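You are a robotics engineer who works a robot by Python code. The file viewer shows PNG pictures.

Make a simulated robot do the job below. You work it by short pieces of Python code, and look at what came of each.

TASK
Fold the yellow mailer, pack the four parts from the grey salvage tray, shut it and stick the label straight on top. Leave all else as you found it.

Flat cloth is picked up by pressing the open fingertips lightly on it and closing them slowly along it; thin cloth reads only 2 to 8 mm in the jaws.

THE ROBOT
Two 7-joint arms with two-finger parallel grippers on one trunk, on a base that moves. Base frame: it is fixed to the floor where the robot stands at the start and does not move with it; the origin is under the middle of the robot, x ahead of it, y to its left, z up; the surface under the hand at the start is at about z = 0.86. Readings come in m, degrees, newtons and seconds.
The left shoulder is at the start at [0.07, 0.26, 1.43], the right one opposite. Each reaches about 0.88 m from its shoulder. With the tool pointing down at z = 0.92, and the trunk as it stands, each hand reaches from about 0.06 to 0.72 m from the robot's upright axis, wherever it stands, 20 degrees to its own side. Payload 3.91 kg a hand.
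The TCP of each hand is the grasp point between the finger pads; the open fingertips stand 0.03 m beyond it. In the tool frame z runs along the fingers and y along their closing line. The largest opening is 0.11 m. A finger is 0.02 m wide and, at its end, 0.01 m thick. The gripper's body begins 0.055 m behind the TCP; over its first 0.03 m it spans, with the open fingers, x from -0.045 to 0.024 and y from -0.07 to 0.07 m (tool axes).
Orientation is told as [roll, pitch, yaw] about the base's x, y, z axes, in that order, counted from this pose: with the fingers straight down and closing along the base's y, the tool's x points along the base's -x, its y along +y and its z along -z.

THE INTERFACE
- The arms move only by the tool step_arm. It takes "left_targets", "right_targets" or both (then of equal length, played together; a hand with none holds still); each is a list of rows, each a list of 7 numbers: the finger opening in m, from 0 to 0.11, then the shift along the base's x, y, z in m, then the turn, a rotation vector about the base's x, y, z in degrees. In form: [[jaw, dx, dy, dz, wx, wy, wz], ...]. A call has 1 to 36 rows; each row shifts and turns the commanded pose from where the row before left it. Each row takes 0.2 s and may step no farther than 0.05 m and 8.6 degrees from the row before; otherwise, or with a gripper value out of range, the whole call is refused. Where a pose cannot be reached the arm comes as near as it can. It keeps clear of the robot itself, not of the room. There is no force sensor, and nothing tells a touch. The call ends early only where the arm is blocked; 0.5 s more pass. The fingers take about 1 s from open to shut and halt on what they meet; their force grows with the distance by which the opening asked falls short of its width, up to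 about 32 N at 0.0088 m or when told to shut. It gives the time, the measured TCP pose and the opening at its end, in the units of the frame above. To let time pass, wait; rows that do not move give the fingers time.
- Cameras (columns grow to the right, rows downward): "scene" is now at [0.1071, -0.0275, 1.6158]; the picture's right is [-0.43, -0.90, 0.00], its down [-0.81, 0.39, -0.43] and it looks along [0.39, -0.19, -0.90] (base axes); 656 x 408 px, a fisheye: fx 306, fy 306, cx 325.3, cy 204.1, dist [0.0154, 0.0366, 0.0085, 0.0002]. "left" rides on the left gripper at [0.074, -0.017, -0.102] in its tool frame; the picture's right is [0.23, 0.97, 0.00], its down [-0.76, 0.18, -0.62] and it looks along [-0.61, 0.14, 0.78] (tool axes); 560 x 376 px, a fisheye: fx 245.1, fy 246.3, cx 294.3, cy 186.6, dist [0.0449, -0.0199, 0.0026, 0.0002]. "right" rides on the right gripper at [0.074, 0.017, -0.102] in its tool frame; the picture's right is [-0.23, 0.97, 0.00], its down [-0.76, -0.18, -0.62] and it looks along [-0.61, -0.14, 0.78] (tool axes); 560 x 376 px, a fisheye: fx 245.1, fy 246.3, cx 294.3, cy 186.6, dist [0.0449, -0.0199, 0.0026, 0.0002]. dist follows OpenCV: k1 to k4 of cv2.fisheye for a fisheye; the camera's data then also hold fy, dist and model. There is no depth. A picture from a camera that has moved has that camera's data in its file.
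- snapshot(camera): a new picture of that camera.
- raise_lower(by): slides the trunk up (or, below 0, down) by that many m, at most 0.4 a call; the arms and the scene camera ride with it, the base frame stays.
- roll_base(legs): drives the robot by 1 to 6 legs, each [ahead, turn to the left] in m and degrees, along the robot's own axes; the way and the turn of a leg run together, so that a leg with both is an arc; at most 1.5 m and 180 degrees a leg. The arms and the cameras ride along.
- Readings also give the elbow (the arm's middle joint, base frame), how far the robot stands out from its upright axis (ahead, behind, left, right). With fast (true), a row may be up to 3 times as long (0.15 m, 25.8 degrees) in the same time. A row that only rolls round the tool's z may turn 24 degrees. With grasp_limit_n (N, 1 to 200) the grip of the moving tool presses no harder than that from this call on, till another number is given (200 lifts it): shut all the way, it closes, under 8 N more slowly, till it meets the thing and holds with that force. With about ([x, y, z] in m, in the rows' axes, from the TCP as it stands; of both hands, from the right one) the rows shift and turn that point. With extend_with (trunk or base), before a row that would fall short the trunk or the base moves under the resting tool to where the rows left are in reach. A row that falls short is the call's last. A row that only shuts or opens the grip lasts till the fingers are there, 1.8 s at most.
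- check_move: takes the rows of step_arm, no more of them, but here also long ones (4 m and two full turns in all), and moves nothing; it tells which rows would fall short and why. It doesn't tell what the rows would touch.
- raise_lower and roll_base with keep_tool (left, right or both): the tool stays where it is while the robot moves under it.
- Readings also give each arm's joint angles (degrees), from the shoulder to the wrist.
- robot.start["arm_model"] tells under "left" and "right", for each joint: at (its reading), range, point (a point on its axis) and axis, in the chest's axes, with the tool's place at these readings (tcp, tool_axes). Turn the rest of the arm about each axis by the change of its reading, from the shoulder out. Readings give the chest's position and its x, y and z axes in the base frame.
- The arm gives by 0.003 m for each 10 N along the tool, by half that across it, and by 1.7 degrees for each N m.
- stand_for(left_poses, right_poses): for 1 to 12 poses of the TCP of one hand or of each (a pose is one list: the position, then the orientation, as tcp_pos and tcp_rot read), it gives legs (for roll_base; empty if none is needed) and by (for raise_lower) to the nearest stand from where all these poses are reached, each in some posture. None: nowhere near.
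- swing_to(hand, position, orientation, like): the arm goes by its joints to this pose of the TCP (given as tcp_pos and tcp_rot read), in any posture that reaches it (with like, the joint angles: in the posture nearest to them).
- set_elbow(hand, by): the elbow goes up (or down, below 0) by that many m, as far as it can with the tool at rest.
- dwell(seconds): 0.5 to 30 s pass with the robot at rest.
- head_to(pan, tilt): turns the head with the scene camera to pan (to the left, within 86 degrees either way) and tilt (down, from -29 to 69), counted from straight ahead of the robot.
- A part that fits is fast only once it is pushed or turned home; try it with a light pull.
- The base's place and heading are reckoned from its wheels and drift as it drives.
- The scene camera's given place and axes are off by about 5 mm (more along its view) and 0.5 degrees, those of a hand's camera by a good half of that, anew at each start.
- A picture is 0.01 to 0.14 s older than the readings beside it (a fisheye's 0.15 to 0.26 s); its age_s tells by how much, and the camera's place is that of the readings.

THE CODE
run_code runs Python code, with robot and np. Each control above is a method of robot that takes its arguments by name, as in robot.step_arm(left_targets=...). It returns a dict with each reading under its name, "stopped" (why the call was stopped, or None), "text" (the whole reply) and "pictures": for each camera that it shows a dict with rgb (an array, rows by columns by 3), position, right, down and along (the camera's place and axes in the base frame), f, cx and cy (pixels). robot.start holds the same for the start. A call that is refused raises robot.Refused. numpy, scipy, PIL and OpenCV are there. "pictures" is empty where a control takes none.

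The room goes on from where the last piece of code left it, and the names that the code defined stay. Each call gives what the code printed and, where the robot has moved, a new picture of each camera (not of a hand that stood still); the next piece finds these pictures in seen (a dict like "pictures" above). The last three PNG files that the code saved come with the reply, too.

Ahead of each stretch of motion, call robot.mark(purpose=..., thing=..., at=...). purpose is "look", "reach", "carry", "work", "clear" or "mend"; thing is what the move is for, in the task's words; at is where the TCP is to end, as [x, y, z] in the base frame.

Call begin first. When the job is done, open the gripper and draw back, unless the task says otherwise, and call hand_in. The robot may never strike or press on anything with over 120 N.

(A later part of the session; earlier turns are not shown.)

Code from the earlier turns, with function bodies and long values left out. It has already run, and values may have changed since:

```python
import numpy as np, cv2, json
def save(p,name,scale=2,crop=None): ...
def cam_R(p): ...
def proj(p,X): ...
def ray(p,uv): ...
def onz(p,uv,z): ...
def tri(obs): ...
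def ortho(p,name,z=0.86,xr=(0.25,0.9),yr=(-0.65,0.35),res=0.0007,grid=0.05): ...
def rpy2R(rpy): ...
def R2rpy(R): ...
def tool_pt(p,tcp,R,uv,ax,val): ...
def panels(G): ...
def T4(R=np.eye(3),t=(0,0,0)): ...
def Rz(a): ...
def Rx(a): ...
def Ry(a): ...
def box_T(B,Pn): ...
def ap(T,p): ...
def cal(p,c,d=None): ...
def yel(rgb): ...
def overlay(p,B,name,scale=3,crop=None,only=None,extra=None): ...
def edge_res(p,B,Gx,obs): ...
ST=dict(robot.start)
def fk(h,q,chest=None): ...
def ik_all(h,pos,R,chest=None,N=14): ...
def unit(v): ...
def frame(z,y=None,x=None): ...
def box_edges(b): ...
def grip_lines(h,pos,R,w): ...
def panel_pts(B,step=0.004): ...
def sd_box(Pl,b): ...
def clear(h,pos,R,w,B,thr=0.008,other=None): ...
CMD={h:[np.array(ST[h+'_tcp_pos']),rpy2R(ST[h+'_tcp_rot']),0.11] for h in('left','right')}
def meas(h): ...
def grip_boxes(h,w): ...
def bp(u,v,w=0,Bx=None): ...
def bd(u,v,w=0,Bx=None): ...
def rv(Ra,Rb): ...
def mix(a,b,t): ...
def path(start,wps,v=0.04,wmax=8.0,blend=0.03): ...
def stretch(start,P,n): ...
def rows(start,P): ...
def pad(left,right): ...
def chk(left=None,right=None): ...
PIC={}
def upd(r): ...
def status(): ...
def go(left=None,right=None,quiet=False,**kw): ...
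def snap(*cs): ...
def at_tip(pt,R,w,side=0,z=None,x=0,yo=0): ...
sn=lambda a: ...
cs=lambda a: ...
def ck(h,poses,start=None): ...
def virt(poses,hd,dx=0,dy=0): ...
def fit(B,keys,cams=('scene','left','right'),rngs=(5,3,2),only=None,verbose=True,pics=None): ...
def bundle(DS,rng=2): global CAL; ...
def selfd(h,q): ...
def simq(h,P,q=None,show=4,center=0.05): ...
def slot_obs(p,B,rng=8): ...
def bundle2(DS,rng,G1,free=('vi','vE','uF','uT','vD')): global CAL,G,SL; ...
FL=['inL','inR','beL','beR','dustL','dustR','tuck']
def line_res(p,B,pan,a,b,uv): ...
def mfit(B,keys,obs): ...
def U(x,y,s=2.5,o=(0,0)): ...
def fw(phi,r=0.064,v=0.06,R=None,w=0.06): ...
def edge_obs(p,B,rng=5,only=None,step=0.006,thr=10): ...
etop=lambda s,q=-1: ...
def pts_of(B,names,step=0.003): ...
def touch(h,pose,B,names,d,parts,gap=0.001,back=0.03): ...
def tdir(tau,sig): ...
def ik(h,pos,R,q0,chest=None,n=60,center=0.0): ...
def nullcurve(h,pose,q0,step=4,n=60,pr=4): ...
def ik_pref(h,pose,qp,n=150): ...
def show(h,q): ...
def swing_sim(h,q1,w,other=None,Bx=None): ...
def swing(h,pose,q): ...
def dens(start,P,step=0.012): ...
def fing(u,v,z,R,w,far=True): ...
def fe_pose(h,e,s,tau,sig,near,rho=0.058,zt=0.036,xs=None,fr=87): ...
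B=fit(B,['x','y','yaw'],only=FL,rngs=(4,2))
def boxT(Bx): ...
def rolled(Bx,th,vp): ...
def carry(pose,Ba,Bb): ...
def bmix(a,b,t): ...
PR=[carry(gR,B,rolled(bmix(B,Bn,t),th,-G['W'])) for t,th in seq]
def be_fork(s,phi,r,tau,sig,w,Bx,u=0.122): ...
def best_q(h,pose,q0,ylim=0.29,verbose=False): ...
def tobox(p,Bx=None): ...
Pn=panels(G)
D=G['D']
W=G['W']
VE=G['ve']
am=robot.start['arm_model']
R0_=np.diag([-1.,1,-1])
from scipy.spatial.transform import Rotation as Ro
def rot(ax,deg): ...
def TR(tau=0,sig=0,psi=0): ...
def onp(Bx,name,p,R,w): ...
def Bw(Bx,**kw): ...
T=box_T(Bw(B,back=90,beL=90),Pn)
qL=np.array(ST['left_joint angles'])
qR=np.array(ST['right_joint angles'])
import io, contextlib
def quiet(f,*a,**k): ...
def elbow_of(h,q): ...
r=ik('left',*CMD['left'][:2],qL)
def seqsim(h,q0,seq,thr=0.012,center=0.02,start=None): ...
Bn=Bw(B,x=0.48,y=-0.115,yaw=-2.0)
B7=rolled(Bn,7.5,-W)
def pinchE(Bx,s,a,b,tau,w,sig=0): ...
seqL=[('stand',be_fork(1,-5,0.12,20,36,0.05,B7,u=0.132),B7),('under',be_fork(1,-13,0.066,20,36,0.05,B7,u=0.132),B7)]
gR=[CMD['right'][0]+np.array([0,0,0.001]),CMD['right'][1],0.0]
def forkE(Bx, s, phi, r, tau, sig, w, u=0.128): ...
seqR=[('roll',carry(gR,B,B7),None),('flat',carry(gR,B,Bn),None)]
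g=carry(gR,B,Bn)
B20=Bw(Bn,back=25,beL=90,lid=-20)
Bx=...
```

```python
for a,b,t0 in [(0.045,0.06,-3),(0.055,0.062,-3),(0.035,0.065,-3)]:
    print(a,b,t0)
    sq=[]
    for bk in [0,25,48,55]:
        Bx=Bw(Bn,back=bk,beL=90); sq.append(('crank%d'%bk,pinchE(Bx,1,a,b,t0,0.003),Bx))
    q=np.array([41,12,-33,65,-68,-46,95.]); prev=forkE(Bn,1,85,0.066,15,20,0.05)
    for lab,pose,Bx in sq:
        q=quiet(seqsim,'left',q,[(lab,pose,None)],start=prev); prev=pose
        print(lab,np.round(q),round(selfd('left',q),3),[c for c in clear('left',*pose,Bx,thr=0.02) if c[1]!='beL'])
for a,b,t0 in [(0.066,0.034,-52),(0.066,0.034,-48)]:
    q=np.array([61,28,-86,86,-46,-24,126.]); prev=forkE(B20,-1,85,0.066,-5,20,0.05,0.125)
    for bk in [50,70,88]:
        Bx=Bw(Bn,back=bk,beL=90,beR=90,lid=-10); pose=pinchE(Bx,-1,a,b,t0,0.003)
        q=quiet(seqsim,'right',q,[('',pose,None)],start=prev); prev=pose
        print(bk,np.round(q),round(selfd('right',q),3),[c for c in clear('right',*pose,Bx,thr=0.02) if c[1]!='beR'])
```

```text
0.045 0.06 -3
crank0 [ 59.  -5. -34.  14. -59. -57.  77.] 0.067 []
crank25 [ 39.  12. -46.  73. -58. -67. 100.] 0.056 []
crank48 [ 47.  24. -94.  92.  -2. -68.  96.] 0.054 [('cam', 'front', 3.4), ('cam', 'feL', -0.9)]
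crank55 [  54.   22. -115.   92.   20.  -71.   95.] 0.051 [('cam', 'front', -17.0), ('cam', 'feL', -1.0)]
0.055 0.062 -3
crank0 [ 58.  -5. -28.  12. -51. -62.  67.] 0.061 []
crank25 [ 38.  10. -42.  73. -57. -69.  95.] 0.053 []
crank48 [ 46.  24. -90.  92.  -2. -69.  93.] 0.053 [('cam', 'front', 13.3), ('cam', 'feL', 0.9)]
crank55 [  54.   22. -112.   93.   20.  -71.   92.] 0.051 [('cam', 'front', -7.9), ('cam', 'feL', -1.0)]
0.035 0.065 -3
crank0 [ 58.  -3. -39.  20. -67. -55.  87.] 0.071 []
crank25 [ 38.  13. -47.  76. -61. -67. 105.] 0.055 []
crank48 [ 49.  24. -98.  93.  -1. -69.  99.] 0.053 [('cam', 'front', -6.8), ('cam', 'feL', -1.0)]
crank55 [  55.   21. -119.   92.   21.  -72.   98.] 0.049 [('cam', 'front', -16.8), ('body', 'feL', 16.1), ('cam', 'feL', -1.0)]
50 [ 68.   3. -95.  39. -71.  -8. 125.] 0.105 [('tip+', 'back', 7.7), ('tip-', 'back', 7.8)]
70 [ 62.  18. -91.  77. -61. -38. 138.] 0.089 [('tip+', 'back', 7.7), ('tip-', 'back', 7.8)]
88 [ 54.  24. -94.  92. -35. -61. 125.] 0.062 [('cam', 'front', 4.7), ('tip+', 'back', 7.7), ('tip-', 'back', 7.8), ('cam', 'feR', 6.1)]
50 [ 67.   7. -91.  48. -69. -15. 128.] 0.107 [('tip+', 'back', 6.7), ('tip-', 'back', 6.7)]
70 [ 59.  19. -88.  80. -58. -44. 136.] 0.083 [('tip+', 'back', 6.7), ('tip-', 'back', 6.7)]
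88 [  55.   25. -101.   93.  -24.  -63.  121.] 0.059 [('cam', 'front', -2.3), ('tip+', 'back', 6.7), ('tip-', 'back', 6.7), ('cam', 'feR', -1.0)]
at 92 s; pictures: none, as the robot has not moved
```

```python
print(ST['stands out'], ST['trunk travel left (down, up)'], ST['robot x, y, heading'])
def sw(Bx,s,y,z,sig,w,ref='Pb',u=0.0,tau=0):
    # side-wall pose; (y,z): place of a fingertip corner, y outward from the side crease
    R=TR(tau,-s*sig); n=-s*R[:,1]   # from outer to inner finger
    off={'Pb':w/2+0.0085,'Pi':w/2,'T':0,'Po':-w/2}[ref]
    T=np.array([u,s*(W+y),z])-n*off
    return onp(Bx,'base',T-0.03*R[:,2],R,w)
def side_seq(Bx,s):
    k='L' if s>0 else 'R'
    def st(a,b): return Bw(Bx,**{'out'+k:a,'top'+k:b/2,'in'+k:b/2})
    return [('out',sw(Bx,s,0.17,0.05,45,0),None),('K0',sw(Bx,s,0.112,0.018,45,0),None),('K1',sw(Bx,s,0.09,0.063,45,0),st(28,20)),('K2',sw(Bx,s,0.046,0.10,45,0.02),st(55,33)),
      ('K3',sw(Bx,s,0.004,0.108,48,0.052),st(72,48)),('K6',sw(Bx,s,0.002,0.052,42,0.052,'Po'),st(90,70)),('K7',sw(Bx,s,0.002,0.045,0,0.05,'Po'),st(90,130)),('K8',sw(Bx,s,0.002,0.02,0,0.008,'Po'),st(90,180))]
d=0.09
Bv=Bw(B,x=0.526-d,y=-0.10+0.005,yaw=-2.0); Bv7=rolled(Bv,7.5,-W)
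seqL=[('stand',forkE(Bv7,1,-5,0.11,15,36,0.05),Bv7),('under',forkE(Bv7,1,-13,0.066,15,36,0.05),Bv7)]
for ph in [45,150]: seqL.append(('f%d'%ph,forkE(Bv,1,ph,0.066,15,36,0.05),None))
seqL.append(('f90',forkE(Bv,1,85,0.066,10,20,0.05),None))
for bk in [0,25,45]:
    Bx=Bw(Bv,back=bk,beL=90); seqL.append(('crank%d'%bk,pinchE(Bx,1,0.052,0.06,-8,0.003),Bx))
Bu=Bw(Bv,back=88,beL=90,beR=90,lid=-8)
two=onp(Bu,'base',(0.0,VE,0.05),TR(15),0.003); seqL.append(('two',two,None))
Bu2=Bw(Bu,y=-0.03); seqL.append(('tworoll',carry(two,Bu,rolled(Bu2,-9,W)),None)); seqL.append(('tworoll',carry(two,Bu,Bu2),None))
Bu3=Bw(Bu,y=-0.16,outR=90,topR=90,inR=90)
seqL+= [(a,b,None) for a,b,c in side_seq(Bu3,1)]
q=quiet(ik_pref,'left',seqL[0][1],np.array([34,-1,44,52,-74,-73,30.])); q=q if isinstance(q,np.ndarray) else q[0]
def seqs(h,q0,seq,start=None,thr=0.012,skip=('tip','fin')):
    q=np.array(q0,float); prev=start
    for lab,pose,Bx in seq:
        q=quiet(seqsim,h,q,[(lab,pose,None)],start=prev); prev=pose
        p,R,pts,ax=fk(h,q); e=np.linalg.norm(p-pose[0])
        print(lab.ljust(8),np.round(q).astype(int),'e%.4f self %.3f'%(e,selfd(h,q)),'elb',np.round(pts[3],2),'wr',np.round(pts[4],2),[c for c in clear(h,*pose,Bx,thr=thr) if c[0][:3] not in skip] if Bx is not None else '')
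    return q
seqs('left',q,seqL)
g=carry(gR,B,Bv); B20=Bw(Bv,back=25,beL=90,lid=-20)
seqR=[('near',g,None),('roll',carry(gR,B,Bv7),None),('flat',g,None),('up',[g[0]+[0.0,-0.01,0.08],g[1],0.04],None),('stand',forkE(B20,-1,10,0.125,0,36,0.05),B20),('under',forkE(B20,-1,-9,0.066,0,36,0.05),B20),('f150',forkE(B20,-1,150,0.066,0,36,0.05),None),('f85',forkE(B20,-1,85,0.066,-5,20,0.05),None)]
for bk in [45,65,88]:
    Bx=Bw(Bv,back=bk,beL=90,beR=90,lid=-10); seqR.append(('crank%d'%bk,pinchE(Bx,-1,0.066,0.036,-57,0.003),Bx))
seqR+=side_seq(Bu2,-1)
seqs('right',qR,seqR,start=gR)
```

```text
[0.563, 0.284, 0.325, 0.328] [-0.94, 0.0] [-0.008, -0.0795, -3.0]
stand    [ 33 -13  59  69 -75 -96  22] e0.0000 self 0.004 elb [0.29 0.1  1.13] wr [0.46 0.24 1.06] []
under    [ 28 -14  47  71 -66 -89  23] e0.0000 self 0.013 elb [0.26 0.09 1.11] wr [0.46 0.2  1.06] []
f45      [ 35 -21  66  72 -68 -98  14] e0.0000 self -0.003 elb [0.29 0.06 1.14] wr [0.46 0.19 1.06] 
f150     [ 25 -20  35  69 -60 -80  29] e0.0000 self 0.028 elb [0.24 0.06 1.11] wr [0.46 0.12 1.05] 
f90      [ 27 -17  27  77 -62 -95  41] e0.0000 self 0.021 elb [0.25 0.07 1.12] wr [0.48 0.13 1.11] 
crank0   [ 39  -6   0  46 -50 -95  56] e0.0000 self 0.018 elb [0.33 0.12 1.16] wr [0.56 0.09 1.11] []
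crank25  [ 23   2 -16  83 -56 -86  73] e0.0000 self 0.031 elb [0.25 0.17 1.09] wr [0.47 0.1  1.12] []
crank45  [ 32  26 -68  99 -15 -73  86] e0.0000 self 0.048 elb [0.27 0.31 1.14] wr [0.39 0.1  1.11] []
two      [  7   2 -15  98 -54 -90  70] e0.0000 self 0.024 elb [0.15 0.18 1.06] wr [0.37 0.1  1.09] 
tworoll  [  3 -12  22 102 -64 -89  43] e0.0000 self 0.028 elb [0.12 0.1  1.06] wr [0.34 0.18 1.07] 
tworoll  [  3   1  -1 102 -55 -90  57] e0.0000 self 0.025 elb [0.12 0.18 1.05] wr [0.35 0.16 1.08] 
out      [  26  -19   61   84   -5 -114  -40] e0.0246 self -0.023 elb [0.24 0.07 1.11] wr [0.4  0.23 1.05] 
K0       [  22  -22   51   84   10 -112  -48] e0.0000 self -0.015 elb [0.22 0.05 1.1 ] wr [0.4  0.18 1.05] 
K1       [  18  -22   36   89   28 -114  -53] e0.0179 self -0.012 elb [0.2  0.04 1.1 ] wr [0.41 0.15 1.08] 
K2       [  14  -22   22   94   41 -114  -53] e0.0253 self -0.012 elb [0.18 0.04 1.09] wr [0.41 0.1  1.1 ] 
K3       [  15  -22   17   90   54 -114  -61] e0.0227 self -0.007 elb [0.18 0.04 1.1 ] wr [0.42 0.07 1.1 ] 
K6       [  12  -22    5   91   59 -113  -57] e0.0000 self -0.010 elb [0.17 0.03 1.09] wr [0.4  0.03 1.11] 
K7       [  21   -2  -50   86   52 -109   -1] e0.0000 self -0.021 elb [0.22 0.13 1.09] wr [ 0.37 -0.06  1.1 ] 
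K8       [  18   -3  -44   84   50 -104   -5] e0.0000 self -0.015 elb [0.2  0.13 1.08] wr [ 0.37 -0.04  1.08] 
near     [  66    5 -114   97  -67  -30   91] e0.0000 self 0.096 elb [ 0.38 -0.37  1.26] wr [ 0.38 -0.16  1.17] 
roll     [  64   13 -110  102  -60  -33   83] e0.0000 self 0.094 elb [ 0.37 -0.42  1.26] wr [ 0.38 -0.2   1.17] 
flat     [  65    6 -113   97  -68  -31   90] e0.0000 self 0.095 elb [ 0.38 -0.37  1.26] wr [ 0.38 -0.16  1.17] 
up       [  78    5 -115  111  -70  -23  105] e0.0000 self 0.101 elb [ 0.41 -0.37  1.34] wr [ 0.37 -0.16  1.25] 
stand    [ 52  45 -89  83 -23   2 106] e0.0000 self 0.103 elb [ 0.26 -0.6   1.25] wr [ 0.43 -0.49  1.13] []
under    [ 51  36 -90  76 -21  -1 106] e0.0000 self 0.104 elb [ 0.28 -0.56  1.23] wr [ 0.44 -0.44  1.1 ] []
f150     [ 53  27 -89  86 -25 -17 114] e0.0000 self 0.106 elb [ 0.31 -0.5   1.22] wr [ 0.44 -0.33  1.13] 
f85      [ 59  29 -87  94 -47 -31 131] e0.0000 self 0.096 elb [ 0.33 -0.52  1.25] wr [ 0.46 -0.33  1.2 ] 
crank45  [  69   -2 -103   34  -76    5  127] e0.0000 self 0.099 elb [ 0.4  -0.32  1.29] wr [ 0.58 -0.22  1.2 ] []
crank65  [ 67  14 -98  78 -67 -26 150] e0.0000 self 0.099 elb [ 0.38 -0.42  1.28] wr [ 0.5  -0.24  1.2 ] []
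crank88  [ 52  22 -91  96 -53 -64 140] e0.0000 self 0.060 elb [ 0.32 -0.47  1.21] wr [ 0.41 -0.26  1.15] []
out      [ 45  48 -78  83 -44  17 113] e0.0000 self 0.094 elb [ 0.23 -0.62  1.24] wr [ 0.41 -0.52  1.13] 
K0       [ 43  41 -79  80 -41  12 113] e0.0000 self 0.097 elb [ 0.24 -0.58  1.21] wr [ 0.41 -0.47  1.09] 
K1       [ 45  43 -77  89 -44   7 120] e0.0000 self 0.099 elb [ 0.25 -0.59  1.22] wr [ 0.42 -0.45  1.13] []
K2       [ 46  40 -75  95 -46   2 126] e0.0000 self 0.101 elb [ 0.26 -0.58  1.22] wr [ 0.42 -0.42  1.16] []
K3       [ 44  37 -75  93 -44   2 125] e0.0000 self 0.101 elb [ 0.26 -0.56  1.21] wr [ 0.42 -0.4   1.14] []
K6       [ 46  30 -76  92 -48  -8 129] e0.0000 self 0.105 elb [ 0.29 -0.52  1.2 ] wr [ 0.43 -0.34  1.15] []
K7       [ 62   3 -94  78 -78 -26 162] e0.0000 self 0.099 elb [ 0.38 -0.35  1.25] wr [ 0.46 -0.14  1.2 ] []
K8       [ 61   6 -97  77 -73 -26 158] e0.0000 self 0.100 elb [ 0.37 -0.37  1.24] wr [ 0.46 -0.17  1.17] []
at 92 s; pictures: none, as the robot has not moved
```

```python
d=0.07
Bv=Bw(B,x=0.526-d,y=-0.11+0.004,yaw=-2.0); Bv7=rolled(Bv,7.5,-W)
seqL=[('stand',forkE(Bv7,1,-5,0.10,15,30,0.05),Bv7),('under',forkE(Bv7,1,-13,0.066,15,33,0.05),Bv7)]
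for ph in [45,150]: seqL.append(('f%d'%ph,forkE(Bv,1,ph,0.066,15,33,0.05),None))
seqL.append(('f90',forkE(Bv,1,85,0.066,10,20,0.05),None))
for bk in [0,25,46]:
    Bx=Bw(Bv,back=bk,beL=90); seqL.append(('crank%d'%bk,pinchE(Bx,1,0.055,0.06,-7,0.003),Bx))
Bu=Bw(Bv,back=88,beL=90,beR=90,lid=-8)
two=onp(Bu,'base',(0.0,VE,0.05),TR(20),0.003); seqL.append(('two',two,None))
Bu2=Bw(Bu,y=-0.04); seqL.append(('tworoll',carry(two,Bu,rolled(Bu2,-9,W)),None)); seqL.append(('tworoll',carry(two,Bu,Bu2),None))
q=quiet(ik_pref,'left',seqL[0][1],np.array([35,18,-17,58,-68,-27,71.])); q=q if isinstance(q,np.ndarray) else q[0]
q0L=q
q=seqs('left',q,seqL)
Bu3=Bw(Bu,y=-0.18,outR=90,topR=90,inR=90)
sq=[(a,b,None) for a,b,c in side_seq(Bu3,1)]
for qq in [[35,18,-17,58,-68,-27,71.],[45,30,-60,80,-44,0,110.]]:
    q=quiet(ik_pref,'left',sq[0][1],np.array(qq)); q=q if isinstance(q,np.ndarray) else q[0]
    seqs('left',q,sq)
g=carry(gR,B,Bv); B20=Bw(Bv,back=25,beL=90,lid=-20)
seqR=[('near',g,None),('up',[g[0]+[0.0,-0.01,0.08],g[1],0.04],None),('stand',forkE(B20,-1,10,0.125,0,36,0.05),B20),('f150',forkE(B20,-1,150,0.066,0,36,0.05),None),('f85',forkE(B20,-1,85,0.066,-5,20,0.05),None)]
for bk in [46,65,88]:
    Bx=Bw(Bv,back=bk,beL=90,beR=90,lid=-10); seqR.append(('crank%d'%bk,pinchE(Bx,-1,0.066,0.036,-54,0.003),Bx))
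seqs('right',qR,seqR,start=gR)
```

```text
stand    [ 33  20 -20  67 -73 -41  82] e0.0000 self 0.085 elb [0.3  0.28 1.15] wr [0.53 0.24 1.14] []
under    [ 34  18 -23  65 -69 -38  81] e0.0000 self 0.089 elb [0.3  0.27 1.14] wr [0.53 0.22 1.12] []
f45      [ 34  19 -24  66 -70 -30  85] e0.0000 self 0.096 elb [0.3  0.28 1.15] wr [0.53 0.23 1.13] 
f150     [ 36  11 -33  63 -60 -33  86] e0.0000 self 0.094 elb [0.32 0.22 1.14] wr [0.53 0.13 1.12] 
f90      [ 44  14 -38  66 -75 -41 105] e0.0000 self 0.086 elb [0.35 0.24 1.18] wr [0.56 0.14 1.18] 
crank0   [ 60  -5 -32  10 -61 -58  76] e0.0000 self 0.066 elb [0.41 0.11 1.26] wr [0.61 0.07 1.15] []
crank25  [ 38  11 -40  73 -70 -68 107] e0.0000 self 0.053 elb [0.32 0.21 1.15] wr [0.52 0.08 1.15] []
crank46  [ 41  25 -78  95 -21 -70 100] e0.0000 self 0.051 elb [0.32 0.3  1.17] wr [0.41 0.09 1.12] []
two      [ 18  11 -33  94 -66 -81 101] e0.0000 self 0.037 elb [0.22 0.23 1.08] wr [0.41 0.09 1.11] 
tworoll  [ 13  21 -23  99 -67 -65  97] e0.0000 self 0.058 elb [0.18 0.29 1.09] wr [0.4  0.19 1.11] 
tworoll  [ 14  16 -24  98 -71 -78  97] e0.0000 self 0.042 elb [0.19 0.26 1.08] wr [0.4  0.16 1.11] 
out      [ 26  34 -26  71 -79  -5  93] e0.0000 self 0.102 elb [0.25 0.37 1.15] wr [0.47 0.34 1.11] 
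K0       [ 28  31 -40  71 -67  -2  97] e0.0000 self 0.105 elb [0.26 0.35 1.15] wr [0.47 0.27 1.08] 
K1       [ 31  34 -43  82 -66  -4 108] e0.0000 self 0.104 elb [0.27 0.36 1.16] wr [0.47 0.25 1.13] 
K2       [ 34  33 -48  89 -65  -6 118] e0.0000 self 0.105 elb [0.28 0.35 1.17] wr [0.47 0.22 1.15] 
K3       [ 34  31 -50  87 -61  -5 117] e0.0000 self 0.104 elb [0.29 0.34 1.16] wr [0.47 0.2  1.14] 
K6       [ 37  25 -55  86 -61 -13 121] e0.0000 self 0.107 elb [0.31 0.3  1.16] wr [0.48 0.14 1.14] 
K7       [ 60   3 -88  71 -80 -28 156] e0.0000 self 0.098 elb [0.4  0.14 1.24] wr [ 0.49 -0.07  1.19] 
K8       [ 60   5 -91  71 -75 -27 153] e0.0000 self 0.099 elb [0.4  0.16 1.24] wr [ 0.49 -0.04  1.17] 
out      [ 39  45 -64  79 -54  13 108] e0.0000 self 0.097 elb [0.27 0.41 1.22] wr [0.47 0.32 1.13] 
K0       [ 37  38 -65  75 -50   9 108] e0.0000 self 0.099 elb [0.29 0.37 1.19] wr [0.47 0.26 1.09] 
K1       [ 39  39 -63  85 -53   4 116] e0.0000 self 0.101 elb [0.29 0.38 1.2 ] wr [0.47 0.25 1.13] 
K2       [ 41  37 -62  91 -55  -1 122] e0.0000 self 0.103 elb [0.3  0.37 1.2 ] wr [0.47 0.21 1.16] 
K3       [ 39  34 -62  88 -52   0 121] e0.0000 self 0.102 elb [0.3  0.35 1.19] wr [0.47 0.19 1.14] 
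K6       [ 42  27 -64  87 -55 -10 125] e0.0000 self 0.106 elb [0.32 0.31 1.18] wr [0.47 0.13 1.14] 
K7       [ 61   3 -89  71 -79 -27 157] e0.0000 self 0.098 elb [0.4  0.14 1.25] wr [ 0.49 -0.07  1.2 ] 
K8       [ 60   5 -92  71 -75 -26 154] e0.0000 self 0.099 elb [0.4  0.16 1.24] wr [ 0.49 -0.04  1.17] 
near     [  67    7 -114   95  -65  -28   87] e0.0000 self 0.098 elb [ 0.39 -0.38  1.27] wr [ 0.39 -0.17  1.17] 
up       [  78    8 -114  109  -69  -22  100] e0.0000 self 0.102 elb [ 0.41 -0.39  1.34] wr [ 0.39 -0.17  1.25] 
stand    [ 53  44 -88  78 -25   5 104] e0.0000 self 0.102 elb [ 0.27 -0.6   1.25] wr [ 0.45 -0.5   1.14] []
f150     [ 53  27 -88  82 -26 -14 113] e0.0000 self 0.106 elb [ 0.32 -0.5   1.22] wr [ 0.46 -0.34  1.14] 
f85      [ 60  29 -86  90 -47 -27 129] e0.0000 self 0.098 elb [ 0.34 -0.52  1.26] wr [ 0.47 -0.34  1.2 ] 
crank46  [  69   -1 -100   35  -74    0  125] e0.0000 self 0.102 elb [ 0.4  -0.33  1.29] wr [ 0.59 -0.23  1.2 ] []
crank65  [ 65  15 -96  76 -65 -29 145] e0.0000 self 0.097 elb [ 0.38 -0.43  1.27] wr [ 0.51 -0.25  1.2 ] []
crank88  [ 53  24 -93  95 -42 -63 131] e0.0000 self 0.059 elb [ 0.32 -0.48  1.21] wr [ 0.41 -0.28  1.14] [('cam', 'front', 9.7), ('cam', 'feR', 11.1)]
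at 92 s; pictures: none, as the robot has not moved
```

```python
for dz,x in [(0.10,0.48),(0.15,0.48)]:
    print('=====',dz,x)
    Bv=Bw(B,x=x,y=-0.11,yaw=-2.0,z=B['z']+dz); Bv7=rolled(Bv,7.5,-W)
    seqL=[('stand',forkE(Bv7,1,-5,0.10,15,30,0.05),None),('under',forkE(Bv7,1,-13,0.066,15,33,0.05),None)]
    for ph in [45,150]: seqL.append(('f%d'%ph,forkE(Bv,1,ph,0.066,15,33,0.05),None))
    seqL.append(('f90',forkE(Bv,1,85,0.066,10,20,0.05),None))
    for bk in [0,25,46]:
        Bx=Bw(Bv,back=bk,beL=90); seqL.append(('crank%d'%bk,pinchE(Bx,1,0.055,0.06,-7,0.003),None))
    Bu=Bw(Bv,back=88,beL=90,beR=90,lid=-8)
    two=onp(Bu,'base',(0.0,VE,0.05),TR(20),0.003); seqL.append(('two',two,None))
    Bu2=Bw(Bu,y=-0.04); seqL.append(('tworoll',carry(two,Bu,rolled(Bu2,-9,W)),None))
    Bu3=Bw(Bu,y=-0.18,outR=90,topR=90,inR=90)
    seqL+=[(a,b,None) for a,b,c in side_seq(Bu3,1)][1::2]
    q=quiet(ik_pref,'left',seqL[0][1],np.array([35,18,-17,58,-68,-27,71.])); q=q if isinstance(q,np.ndarray) else q[0]
    q=seqs('left',q,seqL)
    g=carry(gR,B,Bv); B20=Bw(Bv,back=25,beL=90,lid=-20)
    seqR=[('near',g,None),('up',[g[0]+[0.0,-0.01,0.08],g[1],0.04],None),('stand',forkE(B20,-1,10,0.125,0,36,0.05),None),('f150',forkE(B20,-1,150,0.066,0,36,0.05),None),('f85',forkE(B20,-1,85,0.066,-5,20,0.05),None)]
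    for bk in [46,65,88]:
        Bx=Bw(Bv,back=bk,beL=90,beR=90,lid=-10); seqR.append(('crank%d'%bk,pinchE(Bx,-1,0.066,0.036,-54,0.003),None))
    seqR+=[(a,b,None) for a,b,c in side_seq(Bu2,-1)][1::2]
    seqs('right',qR,seqR,start=gR)
```

```text
===== 0.1 0.48
stand    [ 48  27 -38  75 -80 -29 107] e0.0000 self 0.097 elb [0.35 0.32 1.22] wr [0.57 0.23 1.25] 
under    [ 50  27 -45  75 -73 -24 108] e0.0000 self 0.101 elb [0.36 0.31 1.22] wr [0.57 0.2  1.24] 
f45      [ 51  30 -49  78 -69 -15 111] e0.0000 self 0.106 elb [0.36 0.33 1.23] wr [0.56 0.21 1.25] 
f150     [ 55  20 -59  74 -61 -19 117] e0.0000 self 0.105 elb [0.38 0.26 1.23] wr [0.56 0.11 1.24] 
f90      [ 66  22 -69  75 -73 -18 131] e0.0000 self 0.105 elb [0.41 0.27 1.3 ] wr [0.58 0.11 1.3 ] 
crank0   [  79   -8 -117   22  -76   23  125] e0.0000 self 0.086 elb [0.43 0.08 1.35] wr [ 0.63 -0.02  1.28] 
crank25  [  79   16 -100   83  -69  -25  156] e0.0000 self 0.100 elb [0.44 0.23 1.36] wr [0.54 0.02 1.3 ] 
crank46  [ 71  20 -96 101 -71 -58 164] e0.0000 self 0.068 elb [0.42 0.26 1.31] wr [0.46 0.03 1.26] 
two      [ 66  19 -90 103 -83 -43 171] e0.0039 self 0.084 elb [0.41 0.25 1.28] wr [0.45 0.02 1.26] 
tworoll  [ 65  38 -90 112 -64 -40 155] e0.0000 self 0.087 elb [0.37 0.37 1.3 ] wr [0.44 0.15 1.25] 
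K0       [ 51  45 -74  89 -49  10 125] e0.0000 self 0.096 elb [0.31 0.41 1.25] wr [0.49 0.26 1.19] 
K2       [ 55  41 -68 100 -57   3 138] e0.0000 self 0.099 elb [0.34 0.39 1.27] wr [0.49 0.21 1.26] 
K6       [ 54  30 -67  96 -60  -7 141] e0.0000 self 0.105 elb [0.36 0.32 1.24] wr [0.5  0.13 1.25] 
K8       [  77    6 -101   82  -76  -12  167] e0.0000 self 0.107 elb [0.44 0.16 1.34] wr [ 0.5  -0.05  1.28] 
near     [  82    7 -114  107  -69  -18   98] e0.0000 self 0.104 elb [ 0.42 -0.38  1.36] wr [ 0.4  -0.17  1.27] 
up       [  95    8 -114  117  -68   -9  106] e0.0000 self 0.106 elb [ 0.42 -0.39  1.45] wr [ 0.39 -0.18  1.36] 
stand    [ 67  48 -93  87 -30   5 115] e0.0000 self 0.100 elb [ 0.28 -0.62  1.32] wr [ 0.47 -0.5   1.23] 
f150     [ 67  30 -90  91 -34 -14 126] e0.0000 self 0.107 elb [ 0.35 -0.52  1.29] wr [ 0.49 -0.34  1.24] 
f85      [ 73  30 -86  96 -58 -22 141] e0.0000 self 0.103 elb [ 0.36 -0.52  1.33] wr [ 0.49 -0.33  1.31] 
crank46  [  83    3 -109   49  -76   13  136] e0.0000 self 0.093 elb [ 0.42 -0.35  1.37] wr [ 0.6  -0.22  1.3 ] 
crank65  [  82   15 -105   84  -68  -16  157] e0.0000 self 0.106 elb [ 0.41 -0.43  1.37] wr [ 0.52 -0.24  1.3 ] 
crank88  [  73   20 -102  103  -69  -53  167] e0.0000 self 0.075 elb [ 0.39 -0.46  1.32] wr [ 0.44 -0.24  1.26] 
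K0       [ 53  45 -76  87 -50  13 122] e0.0000 self 0.095 elb [ 0.27 -0.6   1.26] wr [ 0.46 -0.48  1.19] 
K2       [ 57  42 -70  99 -56   6 136] e0.0000 self 0.098 elb [ 0.29 -0.59  1.27] wr [ 0.46 -0.43  1.26] 
K6       [ 55  30 -69  96 -59  -4 140] e0.0000 self 0.103 elb [ 0.32 -0.53  1.25] wr [ 0.47 -0.35  1.25] 
K8       [  77    7 -102   84  -76  -11  166] e0.0000 self 0.107 elb [ 0.41 -0.38  1.34] wr [ 0.49 -0.17  1.28] 
===== 0.15 0.48
stand    [ 58  32 -50  82 -80 -20 119] e0.0000 self 0.104 elb [0.37 0.34 1.27] wr [0.57 0.22 1.31] 
under    [ 60  32 -58  82 -72 -16 121] e0.0000 self 0.106 elb [0.38 0.34 1.28] wr [0.56 0.19 1.3 ] 
f45      [ 61  34 -61  85 -66  -8 123] e0.0000 self 0.105 elb [0.38 0.35 1.29] wr [0.56 0.2  1.31] 
f150     [ 63  23 -67  81 -61 -14 128] e0.0000 self 0.107 elb [0.4  0.28 1.28] wr [0.56 0.1  1.29] 
f90      [ 75  24 -76  80 -73 -11 140] e0.0000 self 0.106 elb [0.43 0.28 1.35] wr [0.58 0.1  1.36] 
crank0   [  86   -2 -112   37  -78   19  132] e0.0000 self 0.089 elb [0.44 0.11 1.39] wr [ 0.63 -0.01  1.33] 
crank25  [  88   16 -105   88  -70  -19  163] e0.0000 self 0.104 elb [0.45 0.23 1.41] wr [0.53 0.02 1.35] 
crank46  [ 73  20 -89 105 -83 -55 171] e0.0045 self 0.072 elb [0.43 0.26 1.32] wr [0.47 0.03 1.31] 
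two      [ 72  21 -90 106 -83 -36 171] e0.0180 self 0.091 elb [0.42 0.27 1.32] wr [0.46 0.04 1.3 ] 
tworoll  [ 72  38 -91 118 -72 -35 165] e0.0000 self 0.091 elb [0.38 0.37 1.33] wr [0.44 0.14 1.31] 
K0       [ 57  48 -76  97 -50  11 132] e0.0000 self 0.095 elb [0.32 0.42 1.29] wr [0.49 0.26 1.24] 
K2       [ 61  43 -69 106 -58   5 145] e0.0000 self 0.098 elb [0.35 0.4  1.3 ] wr [0.49 0.21 1.31] 
K6       [ 60  31 -69 102 -62  -5 150] e0.0000 self 0.103 elb [0.38 0.33 1.27] wr [0.5  0.13 1.3 ] 
K8       [ 80   7 -95  87 -83 -10 171] e0.0006 self 0.106 elb [0.44 0.17 1.36] wr [ 0.5  -0.06  1.33] 
near     [  90    7 -114  113  -68  -12  104] e0.0000 self 0.105 elb [ 0.42 -0.38  1.42] wr [ 0.4  -0.17  1.33] 
up       [ 103    8 -113  121  -66   -2  109] e0.0000 self 0.104 elb [ 0.41 -0.39  1.5 ] wr [ 0.38 -0.18  1.41] 
stand    [ 74  50 -95  93 -33   5 120] e0.0000 self 0.100 elb [ 0.28 -0.63  1.36] wr [ 0.47 -0.5   1.28] 
f150     [ 72  31 -90  96 -38 -14 133] e0.0000 self 0.107 elb [ 0.36 -0.53  1.33] wr [ 0.49 -0.34  1.29] 
f85      [ 79  30 -86 100 -62 -18 148] e0.0000 self 0.105 elb [ 0.37 -0.53  1.37] wr [ 0.49 -0.33  1.36] 
crank46  [  89    4 -112   57  -76   17  142] e0.0000 self 0.089 elb [ 0.42 -0.37  1.41] wr [ 0.59 -0.22  1.35] 
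crank65  [  89   16 -107   89  -70  -11  163] e0.0000 self 0.107 elb [ 0.41 -0.44  1.42] wr [ 0.51 -0.24  1.35] 
crank88  [ 73  21 -90 107 -83 -51 171] e0.0043 self 0.077 elb [ 0.38 -0.47  1.32] wr [ 0.44 -0.24  1.31] 
K0       [ 56  47 -73  94 -54  12 128] e0.0000 self 0.094 elb [ 0.27 -0.61  1.28] wr [ 0.45 -0.48  1.24] 
K2       [ 60  43 -67 104 -61   7 142] e0.0000 self 0.097 elb [ 0.29 -0.6   1.3 ] wr [ 0.46 -0.43  1.31] 
K6       [ 61  32 -69 102 -62  -3 148] e0.0000 self 0.102 elb [ 0.33 -0.53  1.28] wr [ 0.47 -0.35  1.3 ] 
K8       [  82    7 -100   90  -79   -7  171] e0.0000 self 0.105 elb [ 0.42 -0.38  1.38] wr [ 0.49 -0.16  1.33]
at 92 s; pictures: none, as the robot has not moved
```

```python
robot.mark(purpose='reach',thing='yellow mailer (left back ear)',at=[0.586,0.009,0.996])
r=robot.roll_base(legs=[[0.085,0]],keep_tool='right')
print(r['text'][:1500]); upd(r)
for h in ['left','right']: print(h,meas(h),CMD[h][0])
```

```text
t: 95.0
left_tcp_pos: [0.5861, 0.0096, 0.9938]
left_tcp_rot: [15.0, -7.7, -93.8]
left_gripper_width: 0.0805
left_joint angles: [11.1, -6.7, -12.5, 103.9, -0.1, -99.8, -76.6]
left_elbow: [0.2585, 0.1159, 1.0694]
right_tcp_pos: [0.4428, -0.143, 0.9105]
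right_tcp_rot: [-3.4, 0.5, 88.0]
right_gripper_width: 0.0024
right_joint angles: [69.0, 0.8, -118.5, 95.0, -63.8, -26.6, 93.1]
right_elbow: [0.4791, -0.3448, 1.2826]
trunk travel left (down, up): [-0.94, 0.0]
robot x, y, heading: [0.0699, -0.0835, -2.8]
stands out: [0.563, 0.284, 0.324, 0.328]
chest position: [0.076, -0.0847, 1.4296]
chest axes: [[0.9985, -0.0541, -0.0003], [0.0541, 0.9985, -0.0002], [0.0003, 0.0001, 1.0]]
head pan, tilt: [-25.7, 64.4]
left [array([0.5861, 0.0096, 0.9938]), array([[ 0.0657,  0.9661,  0.2497],
       [ 0.9888, -0.0294, -0.1463],
       [-0.134 ,  0.2565, -0.9572]]), 0.0805] [0.5014 0.0149 0.9959]
right [array([ 0.4428, -0.143 ,  0.9105]), array([[-0.0349, -0.9976,  0.059 ],
       [-0.9994,  0.0343, -0.0108],
       [ 0.0087, -0.0593, -0.9982]]), 0.0024] [ 0.4403 -0.1423  0.9083]
at 95 s; pictures: scene, left
```

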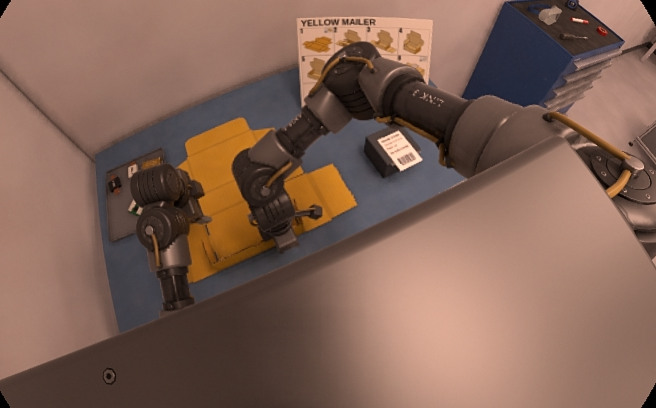

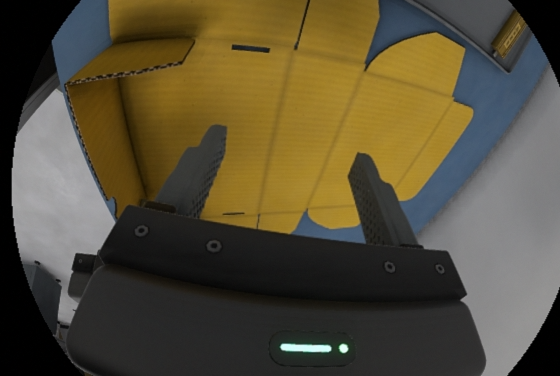

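```python
for h in ['left','right']:
    m=meas(h); CMD[h]=[m[0].copy(),m[1].copy(),CMD[h][2]]
snap()
B1=fit(dict(B),['x','y','yaw'],only=FL)
print(B1)
for h in ['left','right']:
    q=np.array(ST[h+'_joint angles']); print(h,fk(h,q)[0]-meas(h)[0])
overlay(PIC['scene'],B1,'s.png',4,crop=(90,90,390,310))
overlay(PIC['left'],B1,'l.png',2)
overlay(PIC['right'],B1,'r.png',2)
```

```text
{'scene': 109, 'left': 92, 'right': 74} med 0.46 {'x': 0.5295, 'y': -0.0811, 'yaw': -1.6897}
{'x': 0.529509517397011, 'y': -0.081109580936427, 'z': np.float64(0.8612866685442374), 'yaw': -1.6897486282835918, 'front': 87, 'feR': 85.1127225963905, 'feL': 89.5}
left [0.0016 0.0015 0.0005]
right [ 0.0016  0.0007 -0.0003]
at 95 s; pictures: s.png, l.png, r.png
```

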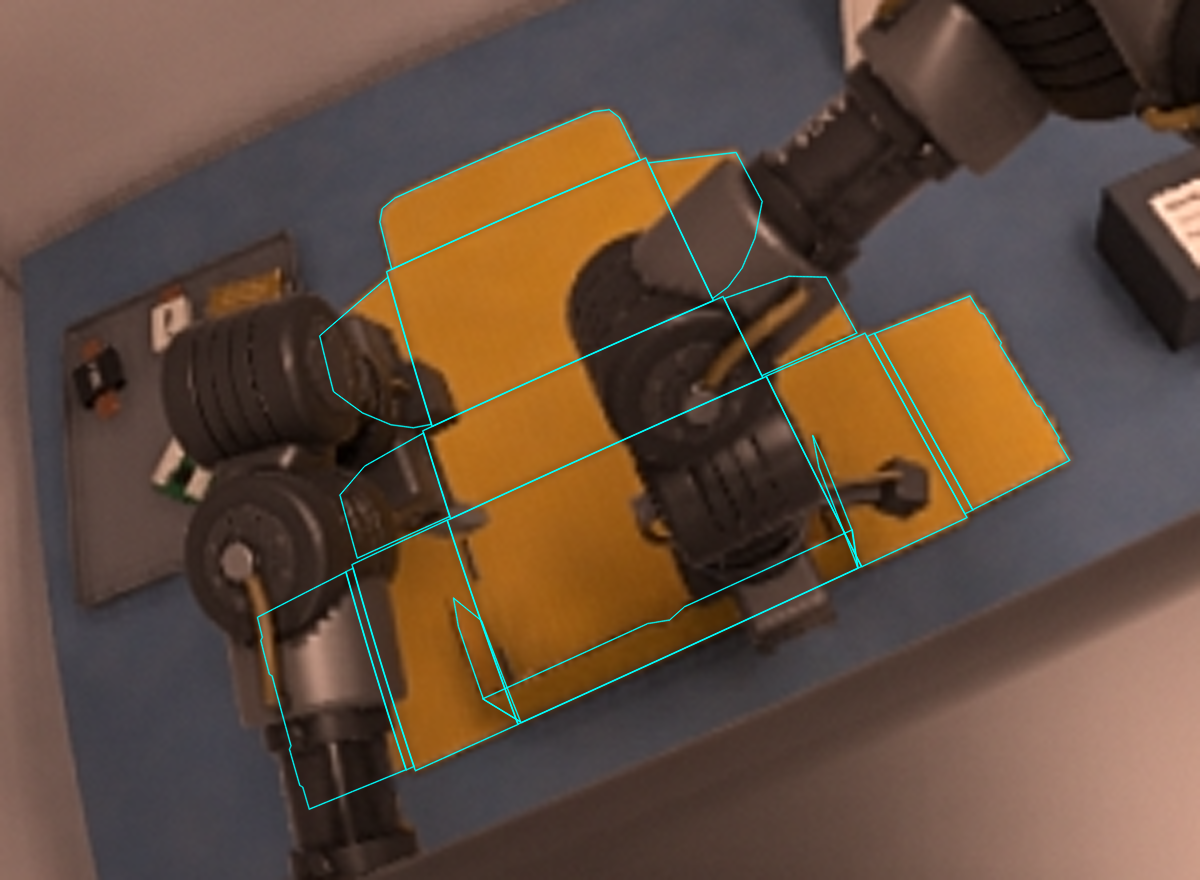

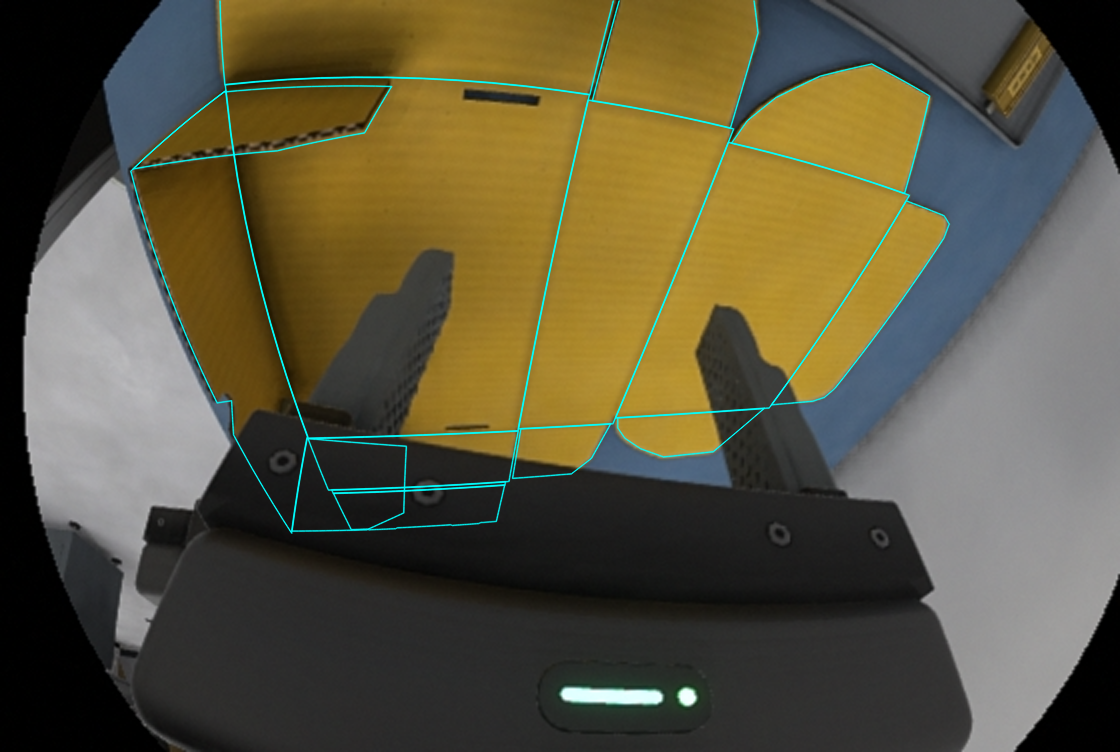

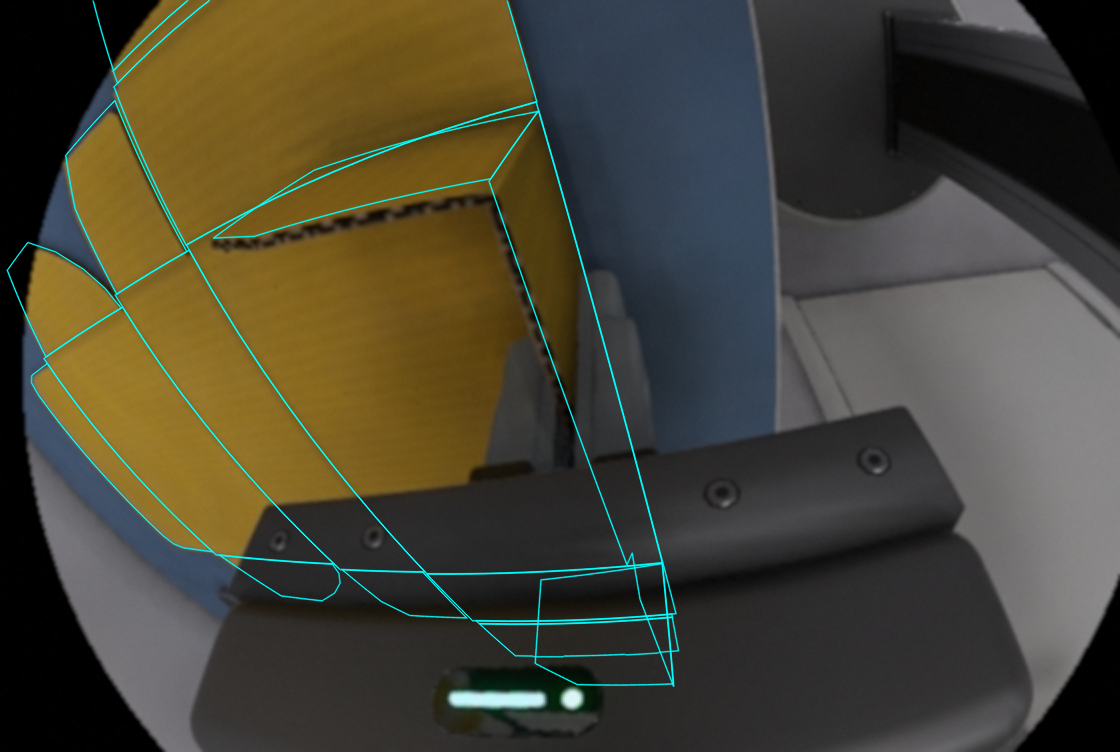

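```python
B=Bw(B1,x=0.5285)
Bn=Bw(B,x=0.525,y=-0.115,yaw=-2.0); B7=rolled(Bn,7.5,-W)
sb=forkE(B7,1,22,0.13,15,30,0.08)
print(sb[0],R2rpy(sb[1]))
for qq in [[35,18,-17,58,-68,-27,71.],[30,10,0,65,-72,-50,60.]]:
    q1=quiet(ik_pref,'left',sb,np.array(qq)); q1=q1 if isinstance(q1,np.ndarray) else q1[0]
    show('left',q1)
    print(swing_sim('left',q1,0.08,other=('right',*CMD['right']),Bx=B))
```

```text
[0.6483 0.0885 0.999 ] [-22.2386 -14.8687  -4.0031]
left [ 37  26 -29  83 -83 -36 106] self 0.09 elb [0.4   0.311 1.171]
  0.0 [0.588 0.011 0.994] elb [0.26 0.12 1.07] self 0.011 []
  0.1 [0.621 0.016 1.002] elb [0.28 0.13 1.07] self 0.012 []
  0.2 [0.649 0.016 1.01 ] elb [0.29 0.15 1.07] self 0.009 []
  0.3 [0.671 0.015 1.017] elb [0.31 0.17 1.08] self 0.016 []
  0.4 [0.686 0.013 1.021] elb [0.33 0.19 1.09] self 0.024 []
  0.5 [0.694 0.012 1.022] elb [0.34 0.21 1.1 ] self 0.035 []
  0.6 [0.696 0.015 1.02 ] elb [0.36 0.23 1.11] self 0.05 []
  0.7 [0.692 0.023 1.014] elb [0.37 0.25 1.12] self 0.065 []
  0.8 [0.682 0.038 1.008] elb [0.38 0.27 1.14] self 0.077 []
  0.9 [0.668 0.06  1.002] elb [0.39 0.29 1.15] self 0.084 []
  1.0 [0.648 0.089 0.999] elb [0.4  0.31 1.17] self 0.09 []
None
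left [ 37  26 -29  83 -83 -36 106] self 0.09 elb [0.4   0.311 1.171]
  0.0 [0.588 0.011 0.994] elb [0.26 0.12 1.07] self 0.011 []
  0.1 [0.621 0.016 1.002] elb [0.28 0.13 1.07] self 0.012 []
  0.2 [0.649 0.016 1.01 ] elb [0.29 0.15 1.07] self 0.009 []
  0.3 [0.671 0.015 1.017] elb [0.31 0.17 1.08] self 0.016 []
  0.4 [0.686 0.013 1.021] elb [0.33 0.19 1.09] self 0.024 []
  0.5 [0.694 0.012 1.022] elb [0.34 0.21 1.1 ] self 0.035 []
  0.6 [0.696 0.015 1.02 ] elb [0.36 0.23 1.11] self 0.05 []
  0.7 [0.692 0.023 1.014] elb [0.37 0.25 1.12] self 0.065 []
  0.8 [0.682 0.038 1.008] elb [0.38 0.27 1.14] self 0.077 []
  0.9 [0.668 0.06  1.002] elb [0.39 0.29 1.15] self 0.084 []
  1.0 [0.648 0.089 0.999] elb [0.4  0.31 1.17] self 0.09 []
None
at 95 s; pictures: none, as the robot has not moved
```

```python
for tau,sig in [(15,33),(15,40),(25,36),(25,42),(32,36)]:
    print('== tau,sig',tau,sig)
    sb=forkE(B7,1,12,0.125,tau,sig,0.08)
    q1=quiet(ik_pref,'left',sb,np.array([30,18,-17,65,-68,-35,75.])); q1=q1 if isinstance(q1,np.ndarray) else q1[0]
    seq=[('sb',sb,B7),('under',forkE(B7,1,-13,0.066,tau,sig,0.05),B7),('f45',forkE(Bn,1,45,0.066,tau,sig,0.05),Bw(Bn,beL=45)),('f90',forkE(Bn,1,90,0.066,tau,sig,0.05),Bw(Bn,beL=90)),('f150',forkE(Bn,1,150,0.066,tau,sig,0.05),Bw(Bn,beL=150))]
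    seq.append(('f90',forkE(Bn,1,85,0.066,tau-8,20,0.05),None))
    for bk in [0,25,46]:
        Bx=Bw(Bn,back=bk,beL=90); seq.append(('crank%d'%bk,pinchE(Bx,1,0.055,0.06,-7,0.003),Bx))
    seqs('left',q1,seq)
```

```text
== tau,sig 15 33
sb       [ 35  26 -26  79 -79 -33  99] e0.0000 self 0.093 elb [0.39 0.31 1.16] wr [0.61 0.25 1.18] []
under    [ 35  24 -38  72 -64 -31  92] e0.0000 self 0.095 elb [0.39 0.29 1.15] wr [0.61 0.21 1.13] []
f45      [ 35  25 -37  74 -64 -23  95] e0.0000 self 0.101 elb [0.39 0.3  1.16] wr [0.6  0.21 1.14] []
f90      [ 38  22 -41  77 -64 -26 102] e0.0000 self 0.099 elb [0.4  0.28 1.16] wr [0.61 0.17 1.16] []
f150     [ 38  15 -46  70 -56 -28  97] e0.0000 self 0.098 elb [0.41 0.24 1.15] wr [0.6  0.11 1.12] []
f90      [ 49  18 -52  69 -73 -31 116] e0.0000 self 0.095 elb [0.45 0.25 1.2 ] wr [0.65 0.12 1.19] 
crank0   [ 65  -8 -70   7 -73 -23  99] e0.0000 self 0.101 elb [0.49 0.07 1.28] wr [0.7  0.03 1.18] []
crank25  [ 56  17 -80  78 -68 -46 139] e0.0000 self 0.080 elb [0.48 0.23 1.23] wr [0.6  0.04 1.18] []
crank46  [ 50  24 -91  97 -35 -70 125] e0.0000 self 0.050 elb [0.44 0.28 1.2 ] wr [0.5  0.07 1.14] []
== tau,sig 15 40
sb       [ 34  28 -25  77 -77 -25  94] e0.0000 self 0.100 elb [0.38 0.32 1.16] wr [0.61 0.27 1.18] []
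under    [ 35  25 -36  69 -64 -22  88] e0.0000 self 0.101 elb [0.39 0.3  1.16] wr [0.61 0.23 1.12] []
f45      [ 35  26 -36  70 -64 -14  91] e0.0000 self 0.103 elb [0.39 0.31 1.16] wr [0.61 0.24 1.13] []
f90      [ 36  23 -39  75 -63 -18  97] e0.0000 self 0.104 elb [0.4  0.29 1.16] wr [0.61 0.19 1.15] []
f150     [ 36  17 -43  67 -56 -19  93] e0.0000 self 0.102 elb [0.4  0.25 1.15] wr [0.6  0.14 1.11] []
f90      [ 49  18 -54  69 -73 -30 117] e0.0000 self 0.096 elb [0.45 0.25 1.2 ] wr [0.65 0.12 1.19] 
crank0   [ 65  -8 -73   6 -73 -20 100] e0.0002 self 0.104 elb [0.49 0.07 1.28] wr [0.7  0.03 1.18] []
crank25  [ 57  17 -82  79 -68 -45 140] e0.0000 self 0.081 elb [0.48 0.23 1.23] wr [0.6  0.04 1.18] []
crank46  [ 51  24 -91  97 -35 -70 125] e0.0000 self 0.050 elb [0.44 0.28 1.2 ] wr [0.5  0.07 1.14] []
== tau,sig 25 36
sb       [ 26  27 -19  87 -71 -34  86] e0.0000 self 0.093 elb [0.34 0.32 1.13] wr [0.57 0.26 1.16] []
under    [ 25  23 -26  79 -58 -33  77] e0.0000 self 0.092 elb [0.34 0.3  1.12] wr [0.56 0.22 1.11] []
f45      [ 24  23 -24  80 -60 -27  79] e0.0000 self 0.096 elb [0.34 0.3  1.12] wr [0.56 0.23 1.11] []
f90      [ 26  19 -26  83 -60 -32  84] e0.0000 self 0.094 elb [0.35 0.27 1.12] wr [0.57 0.19 1.13] []
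f150     [ 26  13 -31  76 -51 -34  77] e0.0000 self 0.092 elb [0.35 0.23 1.11] wr [0.56 0.13 1.09] []
f90      [ 35  15 -32  79 -72 -49 102] e0.0000 self 0.077 elb [0.4  0.24 1.14] wr [0.6  0.13 1.16] 
crank0   [ 61  -4 -51  15 -73 -43  95] e0.0000 self 0.084 elb [0.49 0.1  1.26] wr [0.7  0.05 1.17] []
crank25  [ 46  15 -61  77 -74 -57 128] e0.0000 self 0.067 elb [0.44 0.23 1.18] wr [0.6  0.06 1.17] []
crank46  [ 47  25 -87  98 -31 -71 118] e0.0000 self 0.049 elb [0.43 0.29 1.19] wr [0.5  0.07 1.13] []
== tau,sig 25 42
sb       [ 26  28 -19  84 -71 -25  83] e0.0000 self 0.098 elb [0.34 0.33 1.14] wr [0.57 0.28 1.16] []
under    [ 26  24 -26  75 -59 -24  75] e0.0000 self 0.096 elb [0.34 0.3  1.13] wr [0.57 0.24 1.1 ] []
f45      [ 25  24 -24  76 -61 -18  77] e0.0000 self 0.099 elb [0.34 0.31 1.12] wr [0.57 0.25 1.1 ] []
f90      [ 26  21 -26  80 -60 -23  82] e0.0000 self 0.098 elb [0.35 0.28 1.12] wr [0.57 0.2  1.12] []
f150     [ 26  14 -30  73 -52 -25  76] e0.0000 self 0.096 elb [0.35 0.24 1.11] wr [0.57 0.15 1.08] []
f90      [ 36  16 -35  80 -71 -47 104] e0.0000 self 0.079 elb [0.4  0.25 1.15] wr [0.6  0.13 1.17] 
crank0   [ 61  -4 -55  14 -73 -39  96] e0.0000 self 0.088 elb [0.49 0.1  1.27] wr [0.7  0.05 1.17] []
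crank25  [ 48  16 -65  77 -73 -55 130] e0.0000 self 0.070 elb [0.45 0.23 1.19] wr [0.6  0.05 1.17] []
crank46  [ 48  25 -88  98 -32 -71 119] e0.0000 self 0.049 elb [0.43 0.29 1.19] wr [0.5  0.07 1.13] []
== tau,sig 32 36
sb       [ 19  25 -14  91 -65 -35  76] e0.0000 self 0.091 elb [0.31 0.32 1.11] wr [0.54 0.27 1.14] []
under    [ 18  20 -19  82 -53 -35  64] e0.0000 self 0.086 elb [0.31 0.28 1.1 ] wr [0.53 0.22 1.09] []
f45      [ 18  20 -16  83 -56 -30  68] e0.0000 self 0.091 elb [0.3  0.28 1.1 ] wr [0.53 0.23 1.09] []
f90      [ 19  16 -18  87 -56 -35  71] e0.0000 self 0.089 elb [0.31 0.26 1.09] wr [0.54 0.19 1.11] []
f150     [ 19  10 -23  80 -45 -36  62] e0.0000 self 0.085 elb [0.31 0.21 1.08] wr [0.53 0.13 1.07] [('cam', 'feL', 10.6)]
f90      [ 24  10 -20  86 -64 -59  84] e0.0000 self 0.066 elb [0.34 0.22 1.1 ] wr [0.56 0.14 1.13] 
crank0   [ 50  -3 -19  28 -68 -75  81] e0.0000 self 0.046 elb [0.47 0.12 1.21] wr [0.68 0.08 1.13] []
crank25  [ 27   4 -23  80 -63 -82  86] e0.0000 self 0.036 elb [0.36 0.18 1.1 ] wr [0.57 0.08 1.13] []
crank46  [ 38  26 -78  99 -15 -73  94] e0.0000 self 0.047 elb [0.39 0.3  1.15] wr [0.48 0.08 1.11] []
at 95 s; pictures: none, as the robot has not moved
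```

```python
Bn=Bw(B,x=0.51,y=-0.122,yaw=-2.0); B7=rolled(Bn,7.5,-W)
tauF,sigF=25,34
sb=forkE(B7,1,22,0.115,tauF,sigF,0.08)
q1=quiet(ik_pref,'left',sb,np.array([24,20,-12,85,-70,-40,80.])); q1=q1 if isinstance(q1,np.ndarray) else q1[0]
print(sb[0]); show('left',q1)
s=io.StringIO()
with contextlib.redirect_stdout(s): swing_sim('left',q1,0.08,other=('right',*CMD['right']),Bx=B)
print(s.getvalue())
ok=all(l.strip().endswith('[]') for l in s.getvalue().strip().split('\n')) and fk('left',q1)[2][3][1]<0.32
if ok:
    robot.mark(purpose='reach',thing='yellow mailer (left back ear)',at=[float(x) for x in sb[0]])
    r=swing('left',sb,q1)
    status()
```

```text
[0.6249 0.0722 0.9904]
left [ 24  22 -16  93 -77 -42  92] self 0.085 elb [0.339 0.297 1.119]
  0.0 [0.588 0.011 0.994] elb [0.26 0.12 1.07] self 0.011 []
  0.1 [0.613 0.022 0.998] elb [0.27 0.13 1.07] self 0.012 []
  0.2 [0.634 0.028 1.002] elb [0.28 0.15 1.07] self 0.009 []
  0.3 [0.651 0.032 1.006] elb [0.29 0.17 1.07] self 0.013 []
  0.4 [0.664 0.034 1.009] elb [0.3  0.19 1.08] self 0.021 []
  0.5 [0.67  0.035 1.01 ] elb [0.3  0.21 1.08] self 0.03 []
  0.6 [0.672 0.037 1.009] elb [0.31 0.23 1.09] self 0.043 []
  0.7 [0.667 0.04  1.006] elb [0.32 0.24 1.09] self 0.057 []
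  0.8 [0.658 0.047 1.001] elb [0.33 0.26 1.1 ] self 0.071 []
  0.9 [0.644 0.057 0.996] elb [0.33 0.28 1.11] self 0.078 []
  1.0 [0.625 0.072 0.99 ] elb [0.34 0.3  1.12] self 0.085 []

left [0.6264 0.0718 0.9894] [-25.7, -24.6, -5.3] w 0.0805 err mm [ 1.5 -0.4 -1. ] deg [0.  0.2 0.2] q [24.6, 22.8, -16.7, 92.6, -76.6, -41.3, 92.2] elb [0.3394, 0.2988, 1.1207]
right [ 0.4427 -0.1428  0.9105] [-3.4, 0.6, 88.1] w 0.0024 err mm [-0.1  0.2  0. ] deg [-0.1  0.   0.1] q [68.9, 0.7, -118.5, 94.8, -63.9, -26.6, 93.1] elb [0.4791, -0.3448, 1.2826]
t 98.6 chest [0.0755, -0.0847, 1.4298]
left [0.6264 0.0718 0.9894] [-25.7, -24.6, -5.3] w 0.0805 err mm [ 1.5 -0.4 -1. ] deg [0.  0.2 0.2] q [24.6, 22.8, -16.7, 92.6, -76.6, -41.3, 92.2] elb [0.3394, 0.2988, 1.1207]
right [ 0.4427 -0.1428  0.9105] [-3.4, 0.6, 88.1] w 0.0024 err mm [-0.1  0.2  0. ] deg [-0.1  0.   0.1] q [68.9, 0.7, -118.5, 94.8, -63.9, -26.6, 93.1] elb [0.4791, -0.3448, 1.2826]
t 98.6 chest [0.0755, -0.0847, 1.4298]
at 99 s; pictures: scene, left
```

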